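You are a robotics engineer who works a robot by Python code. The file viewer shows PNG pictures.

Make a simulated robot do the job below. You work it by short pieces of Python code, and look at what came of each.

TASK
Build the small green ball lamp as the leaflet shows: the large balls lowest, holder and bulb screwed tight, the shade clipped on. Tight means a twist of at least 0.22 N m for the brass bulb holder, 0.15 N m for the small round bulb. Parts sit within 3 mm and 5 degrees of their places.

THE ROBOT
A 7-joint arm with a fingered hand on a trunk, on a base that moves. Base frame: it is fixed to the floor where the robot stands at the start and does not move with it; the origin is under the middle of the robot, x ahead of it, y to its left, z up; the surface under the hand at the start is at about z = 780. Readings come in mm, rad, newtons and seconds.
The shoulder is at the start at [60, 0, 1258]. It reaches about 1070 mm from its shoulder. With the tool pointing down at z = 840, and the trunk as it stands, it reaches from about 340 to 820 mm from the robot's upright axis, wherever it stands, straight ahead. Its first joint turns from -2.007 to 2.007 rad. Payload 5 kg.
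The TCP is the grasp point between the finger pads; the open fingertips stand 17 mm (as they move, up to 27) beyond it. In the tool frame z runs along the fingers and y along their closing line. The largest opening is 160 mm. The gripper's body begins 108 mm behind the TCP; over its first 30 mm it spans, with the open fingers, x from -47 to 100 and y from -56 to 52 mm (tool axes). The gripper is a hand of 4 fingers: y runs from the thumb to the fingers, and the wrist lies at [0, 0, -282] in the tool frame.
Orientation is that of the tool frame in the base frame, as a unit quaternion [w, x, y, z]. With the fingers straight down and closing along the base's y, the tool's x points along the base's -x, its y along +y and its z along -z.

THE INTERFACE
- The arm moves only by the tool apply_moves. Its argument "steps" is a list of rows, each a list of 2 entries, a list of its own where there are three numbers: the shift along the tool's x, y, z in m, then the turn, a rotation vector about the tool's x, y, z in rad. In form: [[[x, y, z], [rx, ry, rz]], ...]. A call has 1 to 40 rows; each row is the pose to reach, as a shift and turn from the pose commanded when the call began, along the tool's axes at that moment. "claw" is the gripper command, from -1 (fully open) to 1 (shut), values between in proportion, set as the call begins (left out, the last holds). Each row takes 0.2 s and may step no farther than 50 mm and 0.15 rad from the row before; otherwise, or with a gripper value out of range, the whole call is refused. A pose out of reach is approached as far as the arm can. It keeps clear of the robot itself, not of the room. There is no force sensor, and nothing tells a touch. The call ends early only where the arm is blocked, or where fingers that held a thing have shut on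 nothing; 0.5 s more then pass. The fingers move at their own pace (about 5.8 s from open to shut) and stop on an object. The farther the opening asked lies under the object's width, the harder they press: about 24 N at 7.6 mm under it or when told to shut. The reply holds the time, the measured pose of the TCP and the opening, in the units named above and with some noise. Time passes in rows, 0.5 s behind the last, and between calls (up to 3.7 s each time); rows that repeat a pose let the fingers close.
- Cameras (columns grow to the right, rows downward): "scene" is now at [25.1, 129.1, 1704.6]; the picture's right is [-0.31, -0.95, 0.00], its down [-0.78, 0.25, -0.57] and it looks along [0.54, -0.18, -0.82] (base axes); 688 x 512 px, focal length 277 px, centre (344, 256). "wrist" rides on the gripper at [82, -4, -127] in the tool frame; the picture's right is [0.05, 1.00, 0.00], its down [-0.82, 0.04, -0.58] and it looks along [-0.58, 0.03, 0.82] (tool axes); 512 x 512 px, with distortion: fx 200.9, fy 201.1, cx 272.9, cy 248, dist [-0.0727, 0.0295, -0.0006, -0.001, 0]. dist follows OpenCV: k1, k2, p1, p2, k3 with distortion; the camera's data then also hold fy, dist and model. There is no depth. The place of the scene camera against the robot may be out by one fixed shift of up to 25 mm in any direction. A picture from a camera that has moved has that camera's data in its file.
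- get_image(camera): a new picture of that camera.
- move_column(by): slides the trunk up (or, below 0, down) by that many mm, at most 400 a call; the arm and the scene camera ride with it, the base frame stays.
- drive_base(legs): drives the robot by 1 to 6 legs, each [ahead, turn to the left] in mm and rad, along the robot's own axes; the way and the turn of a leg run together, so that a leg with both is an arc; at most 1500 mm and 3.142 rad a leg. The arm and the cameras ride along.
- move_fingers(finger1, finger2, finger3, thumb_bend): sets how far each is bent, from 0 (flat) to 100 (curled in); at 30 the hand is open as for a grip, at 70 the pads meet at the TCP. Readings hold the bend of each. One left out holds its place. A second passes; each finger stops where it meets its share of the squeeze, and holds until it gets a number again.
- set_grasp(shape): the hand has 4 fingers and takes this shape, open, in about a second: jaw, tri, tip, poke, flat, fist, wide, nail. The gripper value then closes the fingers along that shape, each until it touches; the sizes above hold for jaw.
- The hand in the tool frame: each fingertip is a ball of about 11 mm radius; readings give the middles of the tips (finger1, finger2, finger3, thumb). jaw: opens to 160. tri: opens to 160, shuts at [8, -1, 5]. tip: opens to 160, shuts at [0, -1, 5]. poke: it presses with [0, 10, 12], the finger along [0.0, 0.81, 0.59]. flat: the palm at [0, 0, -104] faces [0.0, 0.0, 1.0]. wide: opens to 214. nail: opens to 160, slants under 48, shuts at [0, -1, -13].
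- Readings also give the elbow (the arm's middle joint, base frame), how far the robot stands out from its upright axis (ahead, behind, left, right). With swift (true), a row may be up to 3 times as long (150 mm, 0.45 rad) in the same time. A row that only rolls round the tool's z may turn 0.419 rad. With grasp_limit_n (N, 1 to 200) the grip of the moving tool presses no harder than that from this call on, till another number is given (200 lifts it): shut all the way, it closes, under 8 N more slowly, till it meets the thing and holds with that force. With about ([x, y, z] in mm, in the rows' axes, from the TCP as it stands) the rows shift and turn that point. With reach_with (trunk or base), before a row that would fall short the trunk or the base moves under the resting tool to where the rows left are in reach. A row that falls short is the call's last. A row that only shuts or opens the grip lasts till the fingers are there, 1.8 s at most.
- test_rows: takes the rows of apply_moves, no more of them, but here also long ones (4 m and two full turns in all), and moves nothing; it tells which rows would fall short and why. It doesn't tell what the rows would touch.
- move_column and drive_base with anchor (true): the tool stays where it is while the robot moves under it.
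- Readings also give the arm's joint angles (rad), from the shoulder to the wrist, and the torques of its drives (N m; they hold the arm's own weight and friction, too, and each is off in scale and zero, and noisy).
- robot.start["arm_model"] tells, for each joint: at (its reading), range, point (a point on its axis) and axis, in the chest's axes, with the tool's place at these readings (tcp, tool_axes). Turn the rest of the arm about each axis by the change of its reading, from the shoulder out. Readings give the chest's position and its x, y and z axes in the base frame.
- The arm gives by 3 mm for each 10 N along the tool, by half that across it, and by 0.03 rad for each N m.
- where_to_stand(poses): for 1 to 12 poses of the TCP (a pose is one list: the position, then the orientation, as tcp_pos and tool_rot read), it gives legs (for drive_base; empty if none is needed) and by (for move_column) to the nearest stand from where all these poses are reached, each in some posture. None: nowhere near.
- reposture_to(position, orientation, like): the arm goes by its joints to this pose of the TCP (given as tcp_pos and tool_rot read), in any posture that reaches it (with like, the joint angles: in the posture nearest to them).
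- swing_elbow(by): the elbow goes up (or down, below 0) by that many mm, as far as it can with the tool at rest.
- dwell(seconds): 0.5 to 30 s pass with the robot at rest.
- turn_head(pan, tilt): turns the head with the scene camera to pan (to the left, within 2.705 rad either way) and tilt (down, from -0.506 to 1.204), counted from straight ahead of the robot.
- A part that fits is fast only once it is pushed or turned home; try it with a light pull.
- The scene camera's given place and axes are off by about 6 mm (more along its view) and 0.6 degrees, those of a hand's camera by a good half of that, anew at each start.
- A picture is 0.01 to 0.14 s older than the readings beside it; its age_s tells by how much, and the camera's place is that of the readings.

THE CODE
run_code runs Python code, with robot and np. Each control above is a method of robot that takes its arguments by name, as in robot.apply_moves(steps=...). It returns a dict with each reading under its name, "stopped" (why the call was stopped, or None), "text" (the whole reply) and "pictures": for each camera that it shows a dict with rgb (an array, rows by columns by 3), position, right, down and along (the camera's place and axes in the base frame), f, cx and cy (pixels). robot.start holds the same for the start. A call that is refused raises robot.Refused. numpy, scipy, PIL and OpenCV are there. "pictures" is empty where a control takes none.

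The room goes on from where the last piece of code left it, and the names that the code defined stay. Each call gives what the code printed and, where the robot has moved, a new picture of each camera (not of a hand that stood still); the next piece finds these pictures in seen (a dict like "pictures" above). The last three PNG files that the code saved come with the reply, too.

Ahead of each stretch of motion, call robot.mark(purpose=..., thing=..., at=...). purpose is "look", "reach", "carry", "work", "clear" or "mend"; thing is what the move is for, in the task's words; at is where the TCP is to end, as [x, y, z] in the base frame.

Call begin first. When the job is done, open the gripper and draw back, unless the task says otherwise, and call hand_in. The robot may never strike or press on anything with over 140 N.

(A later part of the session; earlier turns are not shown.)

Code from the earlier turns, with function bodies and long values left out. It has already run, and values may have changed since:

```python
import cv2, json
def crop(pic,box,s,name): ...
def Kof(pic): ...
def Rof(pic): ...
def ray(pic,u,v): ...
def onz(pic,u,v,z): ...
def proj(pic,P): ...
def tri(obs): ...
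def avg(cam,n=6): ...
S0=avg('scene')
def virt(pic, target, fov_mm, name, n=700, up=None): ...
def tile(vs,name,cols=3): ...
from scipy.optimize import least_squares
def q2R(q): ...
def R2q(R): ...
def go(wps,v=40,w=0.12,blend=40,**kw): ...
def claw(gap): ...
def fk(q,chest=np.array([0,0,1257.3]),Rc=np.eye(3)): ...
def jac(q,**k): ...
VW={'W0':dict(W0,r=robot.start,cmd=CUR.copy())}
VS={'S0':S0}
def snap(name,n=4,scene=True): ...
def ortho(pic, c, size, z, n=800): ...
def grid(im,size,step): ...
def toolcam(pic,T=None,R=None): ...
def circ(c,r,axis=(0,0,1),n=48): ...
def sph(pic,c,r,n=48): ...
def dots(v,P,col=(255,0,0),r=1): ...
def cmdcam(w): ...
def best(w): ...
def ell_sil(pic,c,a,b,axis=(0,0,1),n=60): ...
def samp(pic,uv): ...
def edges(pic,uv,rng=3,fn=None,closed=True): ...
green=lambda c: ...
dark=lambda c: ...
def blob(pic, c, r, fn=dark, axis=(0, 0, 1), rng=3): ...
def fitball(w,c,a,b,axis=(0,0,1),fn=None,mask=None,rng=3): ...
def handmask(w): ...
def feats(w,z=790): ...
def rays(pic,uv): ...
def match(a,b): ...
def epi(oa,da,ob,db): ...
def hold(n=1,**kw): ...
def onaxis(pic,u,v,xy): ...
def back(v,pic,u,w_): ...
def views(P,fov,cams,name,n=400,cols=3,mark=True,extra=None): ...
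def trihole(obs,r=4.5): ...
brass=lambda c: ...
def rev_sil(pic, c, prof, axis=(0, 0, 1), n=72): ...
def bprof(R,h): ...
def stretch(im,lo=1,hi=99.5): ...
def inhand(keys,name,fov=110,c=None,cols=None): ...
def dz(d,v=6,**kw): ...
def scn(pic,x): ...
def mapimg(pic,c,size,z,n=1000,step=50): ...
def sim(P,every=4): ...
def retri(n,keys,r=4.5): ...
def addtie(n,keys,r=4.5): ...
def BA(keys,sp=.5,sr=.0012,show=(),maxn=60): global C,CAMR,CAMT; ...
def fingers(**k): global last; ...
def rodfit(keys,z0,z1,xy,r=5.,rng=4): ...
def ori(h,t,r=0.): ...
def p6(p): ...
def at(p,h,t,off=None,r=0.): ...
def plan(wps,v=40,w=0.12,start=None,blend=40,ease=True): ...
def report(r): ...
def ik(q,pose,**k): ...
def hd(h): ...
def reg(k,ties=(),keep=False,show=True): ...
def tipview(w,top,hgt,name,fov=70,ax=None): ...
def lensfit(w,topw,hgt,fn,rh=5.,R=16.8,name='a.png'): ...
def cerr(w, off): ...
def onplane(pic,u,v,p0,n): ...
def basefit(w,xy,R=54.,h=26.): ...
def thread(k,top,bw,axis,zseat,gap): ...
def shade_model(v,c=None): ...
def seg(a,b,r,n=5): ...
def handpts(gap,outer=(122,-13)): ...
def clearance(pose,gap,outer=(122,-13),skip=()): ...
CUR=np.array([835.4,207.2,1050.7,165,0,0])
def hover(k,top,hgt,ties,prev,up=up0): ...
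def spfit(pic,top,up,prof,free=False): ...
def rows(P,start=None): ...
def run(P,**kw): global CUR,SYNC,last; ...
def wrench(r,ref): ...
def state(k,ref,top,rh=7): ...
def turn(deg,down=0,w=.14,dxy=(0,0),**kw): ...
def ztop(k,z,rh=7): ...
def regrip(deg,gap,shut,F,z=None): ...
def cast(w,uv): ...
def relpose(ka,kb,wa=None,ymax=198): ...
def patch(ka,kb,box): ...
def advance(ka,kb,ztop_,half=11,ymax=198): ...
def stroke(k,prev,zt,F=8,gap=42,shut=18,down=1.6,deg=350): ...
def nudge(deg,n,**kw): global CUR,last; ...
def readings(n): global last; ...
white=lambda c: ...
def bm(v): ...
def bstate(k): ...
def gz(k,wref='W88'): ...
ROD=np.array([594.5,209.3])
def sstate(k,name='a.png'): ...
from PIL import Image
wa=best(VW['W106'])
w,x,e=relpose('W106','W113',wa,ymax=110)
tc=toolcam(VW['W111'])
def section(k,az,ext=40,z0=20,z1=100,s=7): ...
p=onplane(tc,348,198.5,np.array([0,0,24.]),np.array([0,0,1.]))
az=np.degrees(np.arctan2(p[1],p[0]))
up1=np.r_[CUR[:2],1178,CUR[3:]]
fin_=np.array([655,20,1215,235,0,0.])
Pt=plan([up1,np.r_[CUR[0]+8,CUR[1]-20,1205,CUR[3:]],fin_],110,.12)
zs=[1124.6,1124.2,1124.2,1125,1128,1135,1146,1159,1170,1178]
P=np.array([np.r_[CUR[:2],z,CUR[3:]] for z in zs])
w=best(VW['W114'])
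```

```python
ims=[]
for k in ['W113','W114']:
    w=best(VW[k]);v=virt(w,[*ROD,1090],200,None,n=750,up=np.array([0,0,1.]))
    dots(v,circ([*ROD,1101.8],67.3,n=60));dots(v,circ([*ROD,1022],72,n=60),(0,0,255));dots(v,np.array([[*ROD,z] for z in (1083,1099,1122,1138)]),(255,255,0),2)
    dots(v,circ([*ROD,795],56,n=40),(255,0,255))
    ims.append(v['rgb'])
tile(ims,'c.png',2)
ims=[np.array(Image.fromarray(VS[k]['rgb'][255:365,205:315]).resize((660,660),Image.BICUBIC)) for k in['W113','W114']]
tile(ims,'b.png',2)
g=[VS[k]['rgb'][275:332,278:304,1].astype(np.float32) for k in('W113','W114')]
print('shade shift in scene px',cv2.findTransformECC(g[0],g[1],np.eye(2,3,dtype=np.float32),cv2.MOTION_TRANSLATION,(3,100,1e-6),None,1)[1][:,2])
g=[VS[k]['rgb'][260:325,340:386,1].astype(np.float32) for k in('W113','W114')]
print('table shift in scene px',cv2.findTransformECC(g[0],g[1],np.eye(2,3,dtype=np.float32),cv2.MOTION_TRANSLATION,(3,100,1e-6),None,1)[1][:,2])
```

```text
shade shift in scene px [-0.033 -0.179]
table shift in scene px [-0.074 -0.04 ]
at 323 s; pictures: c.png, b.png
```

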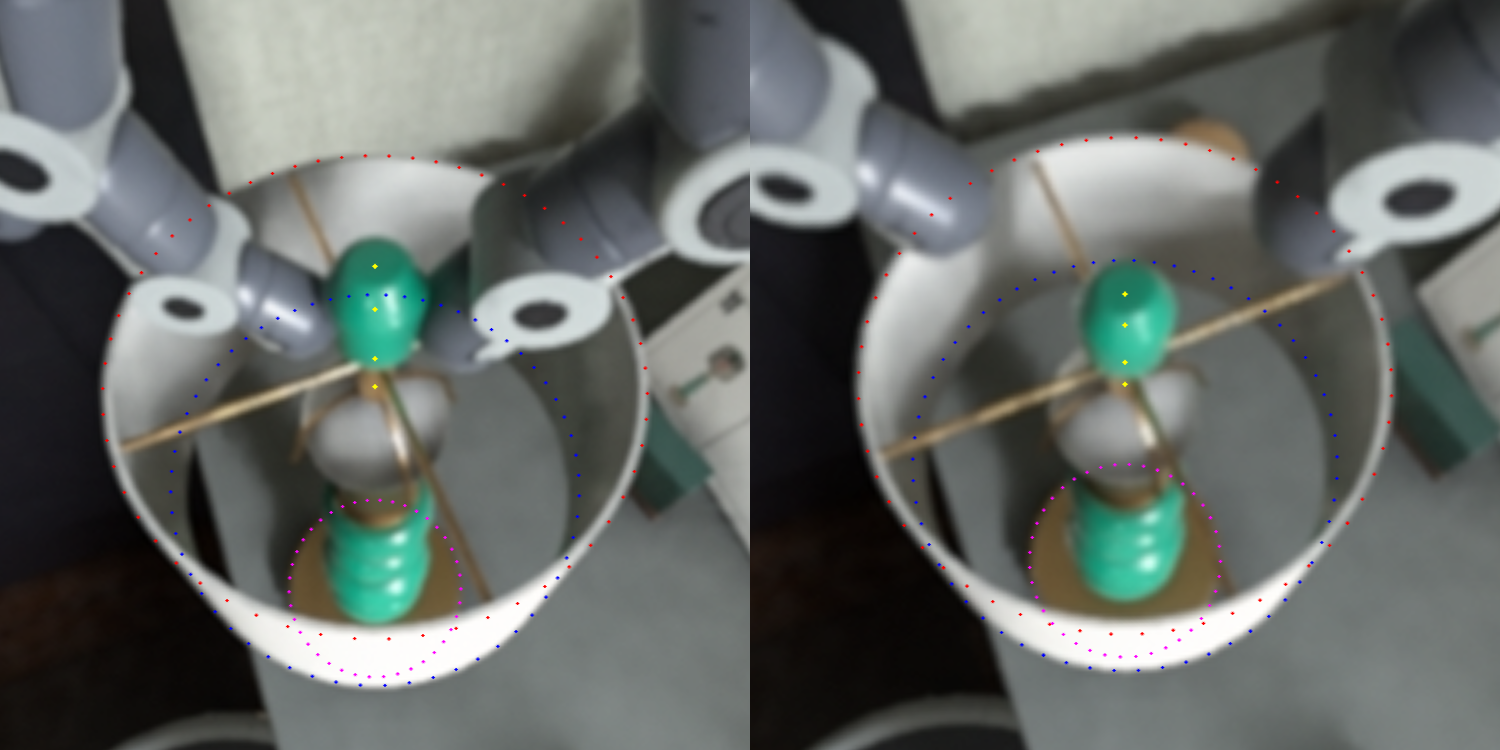

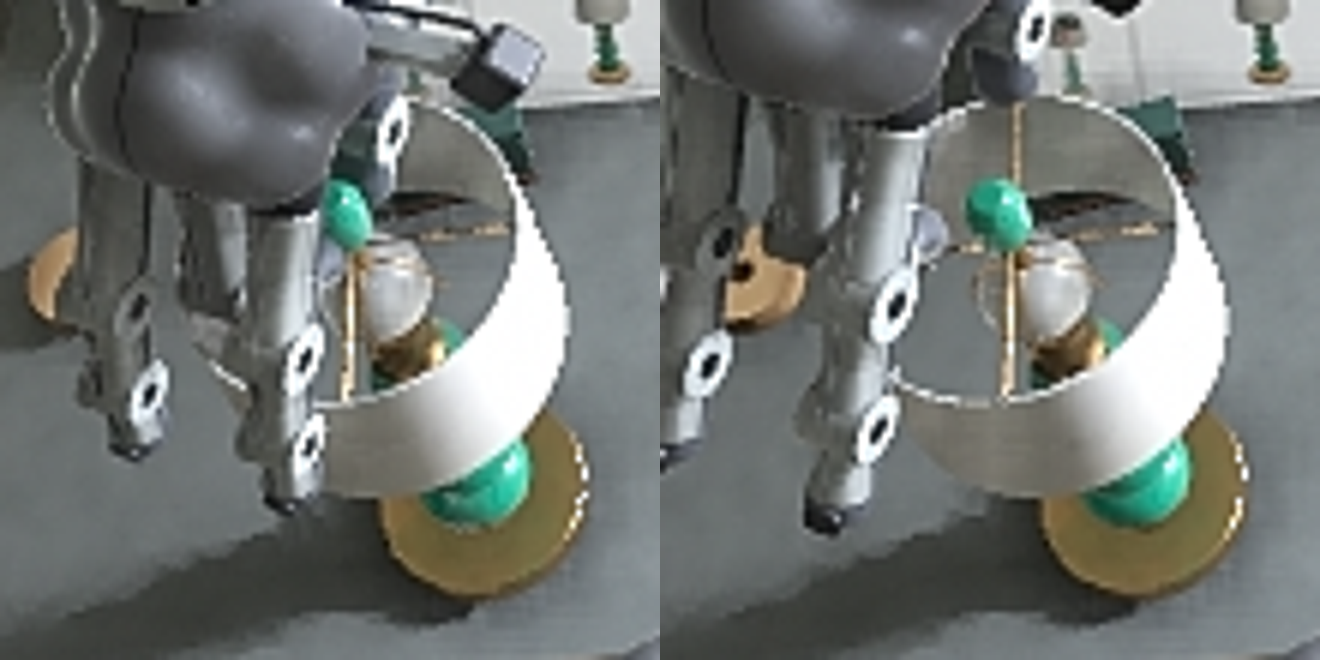

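```python
fin_=np.array([665,-20,1205,235,0,0.])
Pt=plan([np.r_[CUR[0]+10,CUR[1]-30,1200,CUR[3:]],fin_],20,.12)
print(len(Pt));print(Pt[:,:3].round(0).tolist())
t=robot.test_rows(steps=rows(Pt))['text'];print(t)
if t.startswith('every row') and Pt[:,2].min()>=1177:
    robot.mark(purpose='clear',thing='lamp',at=list(fin_[:3]))
    run(Pt,claw=-1)
    snap('W115')
    w=best(VW['W115']);v=virt(w,[*ROD,985],380,'c.png',n=900,up=np.array([0,0,1.]))
    Image.fromarray(VS['W115']['rgb'][180:390,170:420]).resize((1250,1050),Image.BICUBIC).save('b.png')
```

```text
15
[[597.0, 205.0, 1182.0], [600.0, 195.0, 1189.0], [605.0, 178.0, 1196.0], [611.0, 161.0, 1200.0], [616.0, 143.0, 1201.0], [622.0, 125.0, 1201.0], [627.0, 107.0, 1202.0], [633.0, 88.0, 1202.0], [638.0, 70.0, 1203.0], [643.0, 52.0, 1203.0], [649.0, 34.0, 1204.0], [654.0, 16.0, 1204.0], [660.0, -2.0, 1205.0], [663.0, -14.0, 1205.0], [665.0, -20.0, 1205.0]]
every row is in reach
fingertips at the last pose, as now bent (base frame): [[545.0, 26.0, 1220.0], [637.0, -1.0, 1199.0], [580.0, 75.0, 1218.0], [693.0, -41.0, 1201.0]]
# 148 t 326.4 stop None cmd [ 665.  -20. 1205.  235.    0.    0.] err [-0.6 -0.9 -0.8] rot [0.004 0.002 0.   ] gap 159.6
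   q [-0.119, -0.096, -0.168, 2.183, -0.356, 1.241, -2.916] tq [-0.46, -7.74, -1.4, -9.5, 0.04, 0.14, 0.05] 
   tips [[29.9, 123.8, -15.0], [0.0, 91.0, 6.7], [-30.2, 123.0, -13.5], [-0.5, -92.8, 4.1]]
  snap W115 cam in tool [  82.7     -3.992 -125.868] [-0.492 -0.467  1.467]
at 326 s; pictures: scene, wrist, c.png, b.png
```

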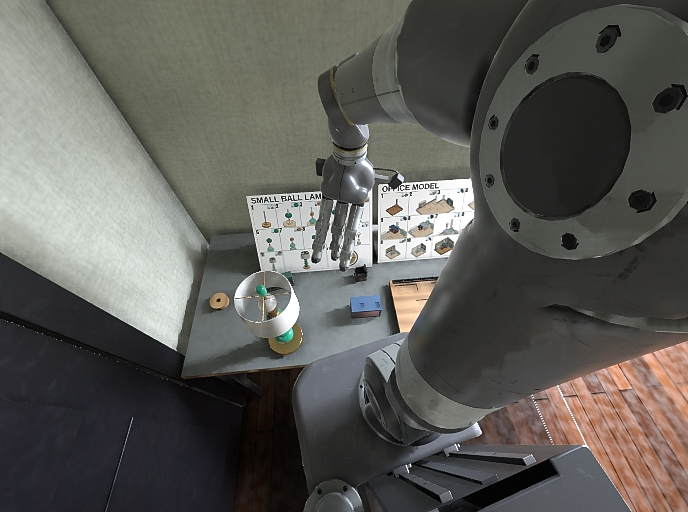

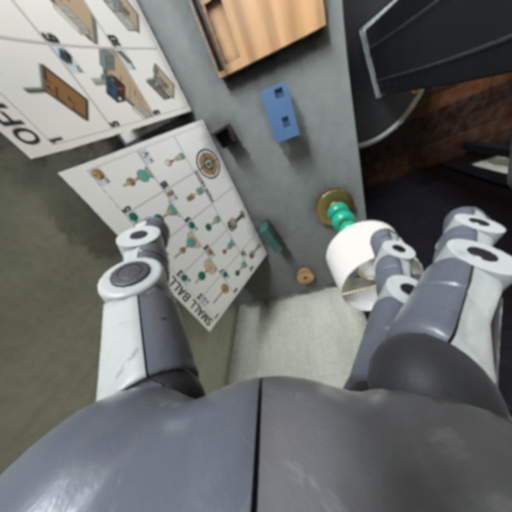

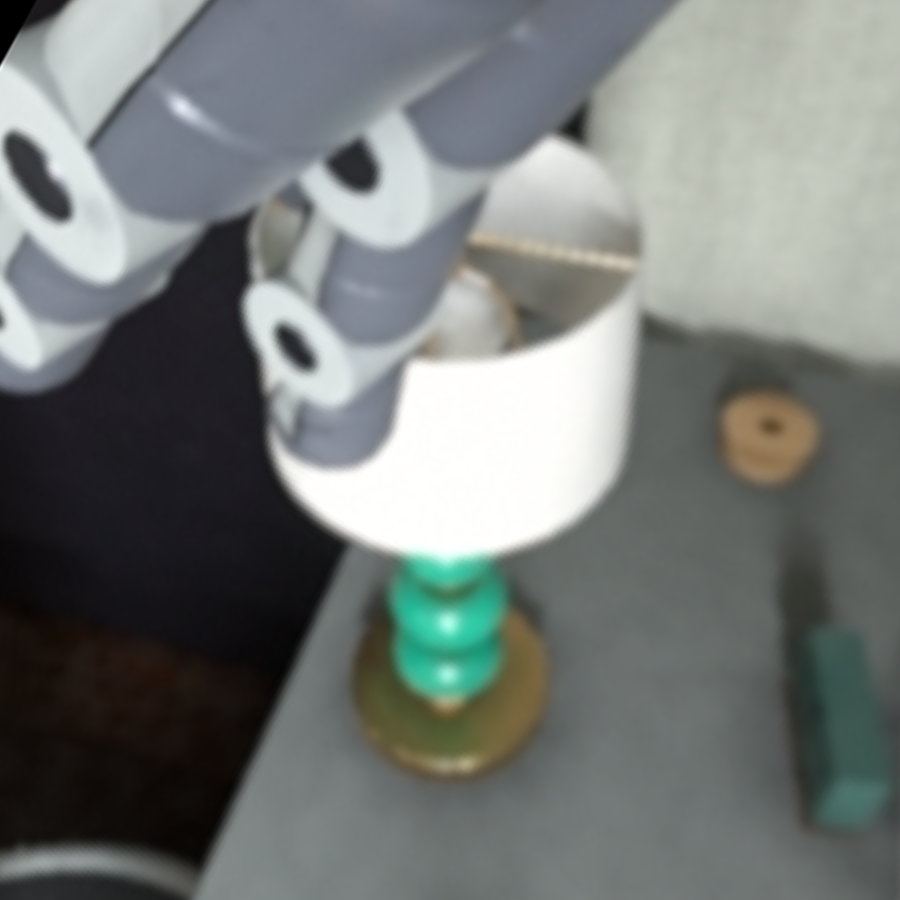

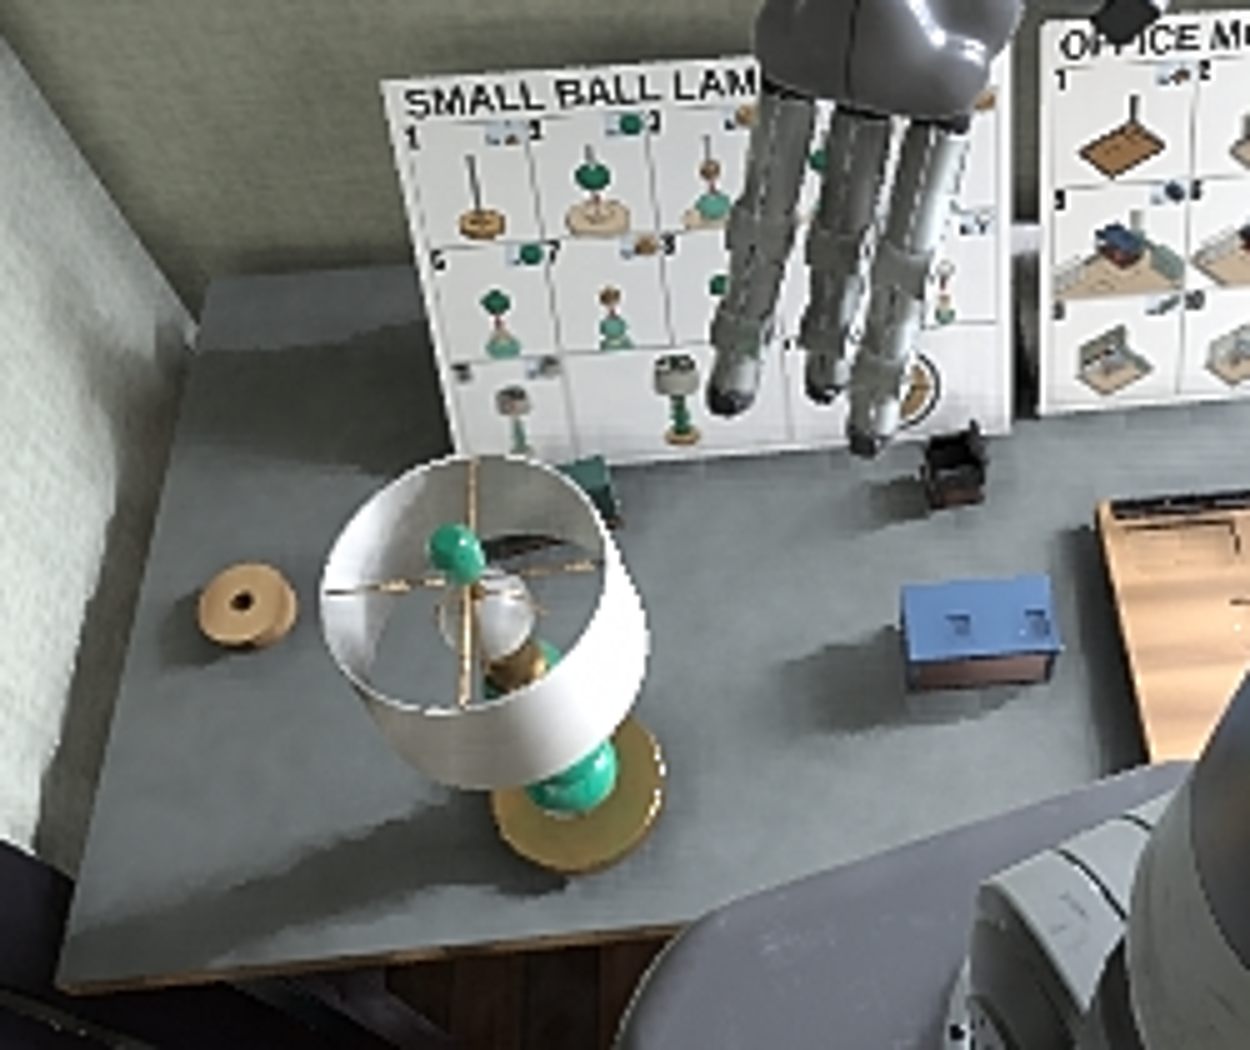

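```python
def rimpts(w,c,r,ax,sel):
    uv=proj(w,circ(c,r,ax,120));E,N,g=edges(w,uv,2.5,lambda c:c.mean(-1));return E,N,(g>12)&sel(uv)
Wv=[best(VW['W114']),best(VW['W115'])]
sels=[lambda uv:(uv[:,1]>175)&((uv[:,1]<215)|((uv[:,0]>260)&(uv[:,0]<295))),lambda uv:(uv[:,1]>285)&(uv[:,0]<364)]
selb=[lambda uv:uv[:,1]<132,lambda uv:(uv[:,1]<252)&(uv[:,0]<380)]
x=np.array([*ROD,1101.,0,0,67.5,72,79])
def geo(x):
    ax=np.array([x[3],x[4],1.]);ax/=np.linalg.norm(ax);return [(x[:3],x[5],ax),(x[:3]-x[7]*ax,x[6],ax)]
for it in range(3):
    O=[(w,j,*rimpts(w,*geo(x)[j],s)) for j,SS in enumerate((sels,selb)) for w,s in zip(Wv,SS)]
    f=lambda x:np.concatenate([np.sum((proj(w,circ(*geo(x)[j],120))-E)*N,1)[ok] for w,j,E,N,ok in O])
    s=least_squares(f,x,loss='cauchy',f_scale=.3,x_scale=[1,1,1,.01,.01,1,1,1]);x=s.x
print(x,'tilt deg',np.degrees(np.hypot(*x[3:5])),'res',np.median(abs(s.fun)),[o[4].sum() for o in O])
ims=[virt(p,[800,60,780],900,None,n=800,up=np.array([0,0,1.]))['rgb'] for p in (S0,VS['W115'])]
tile(ims,'c.png',2)
```

```text
[ 595.538  210.901 1100.624    0.014    0.023   68.141   70.732   95.824] tilt deg 1.5684504830769297 res 0.11072000161560006 [np.int64(38), np.int64(4), np.int64(26), np.int64(36)]
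at 326 s; pictures: c.png
```

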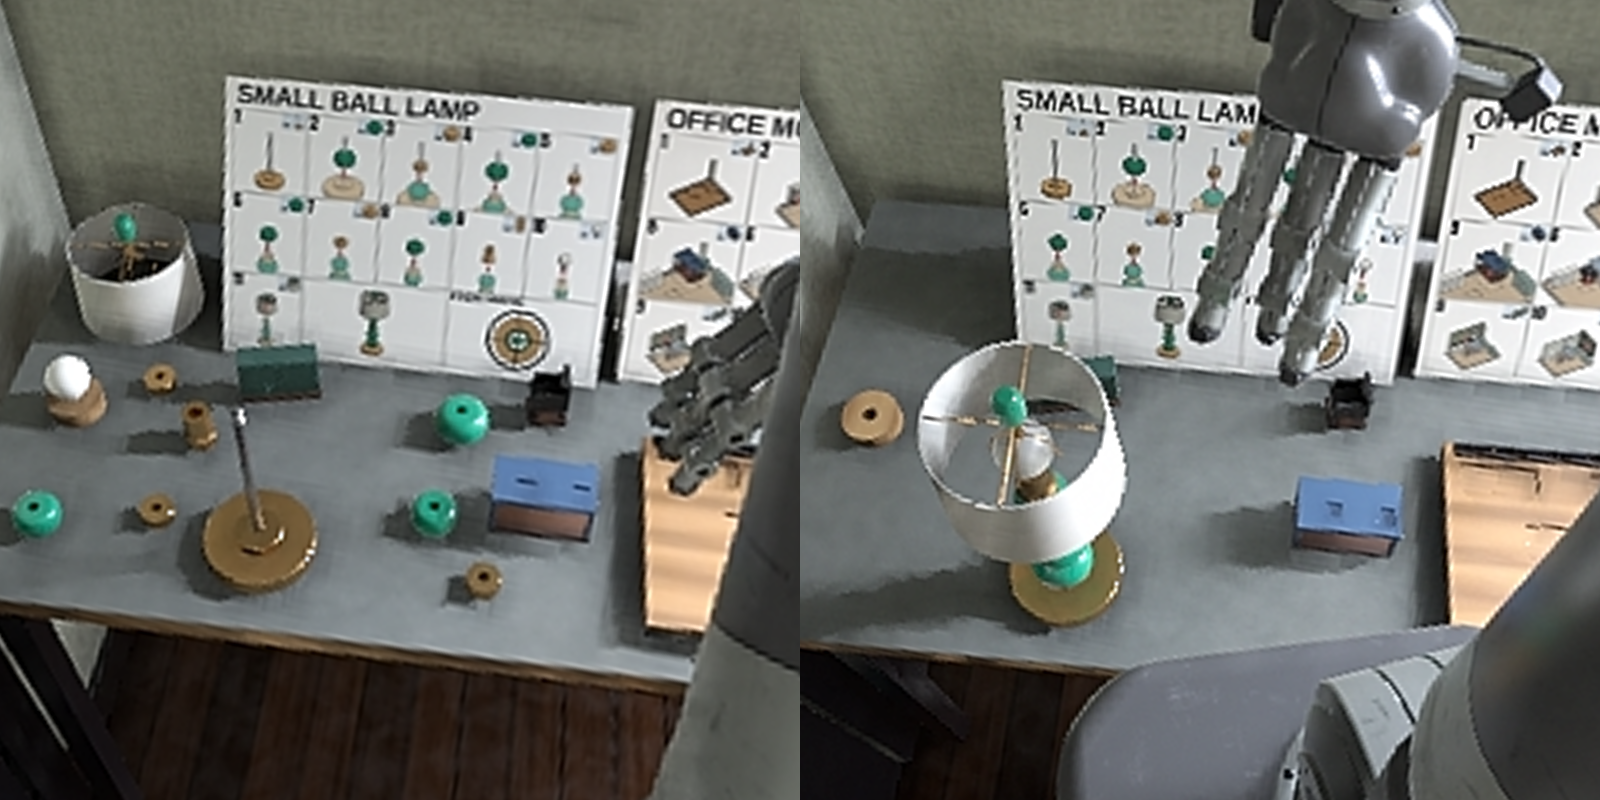

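Request:
hand_in()

```text
Handed in.
```

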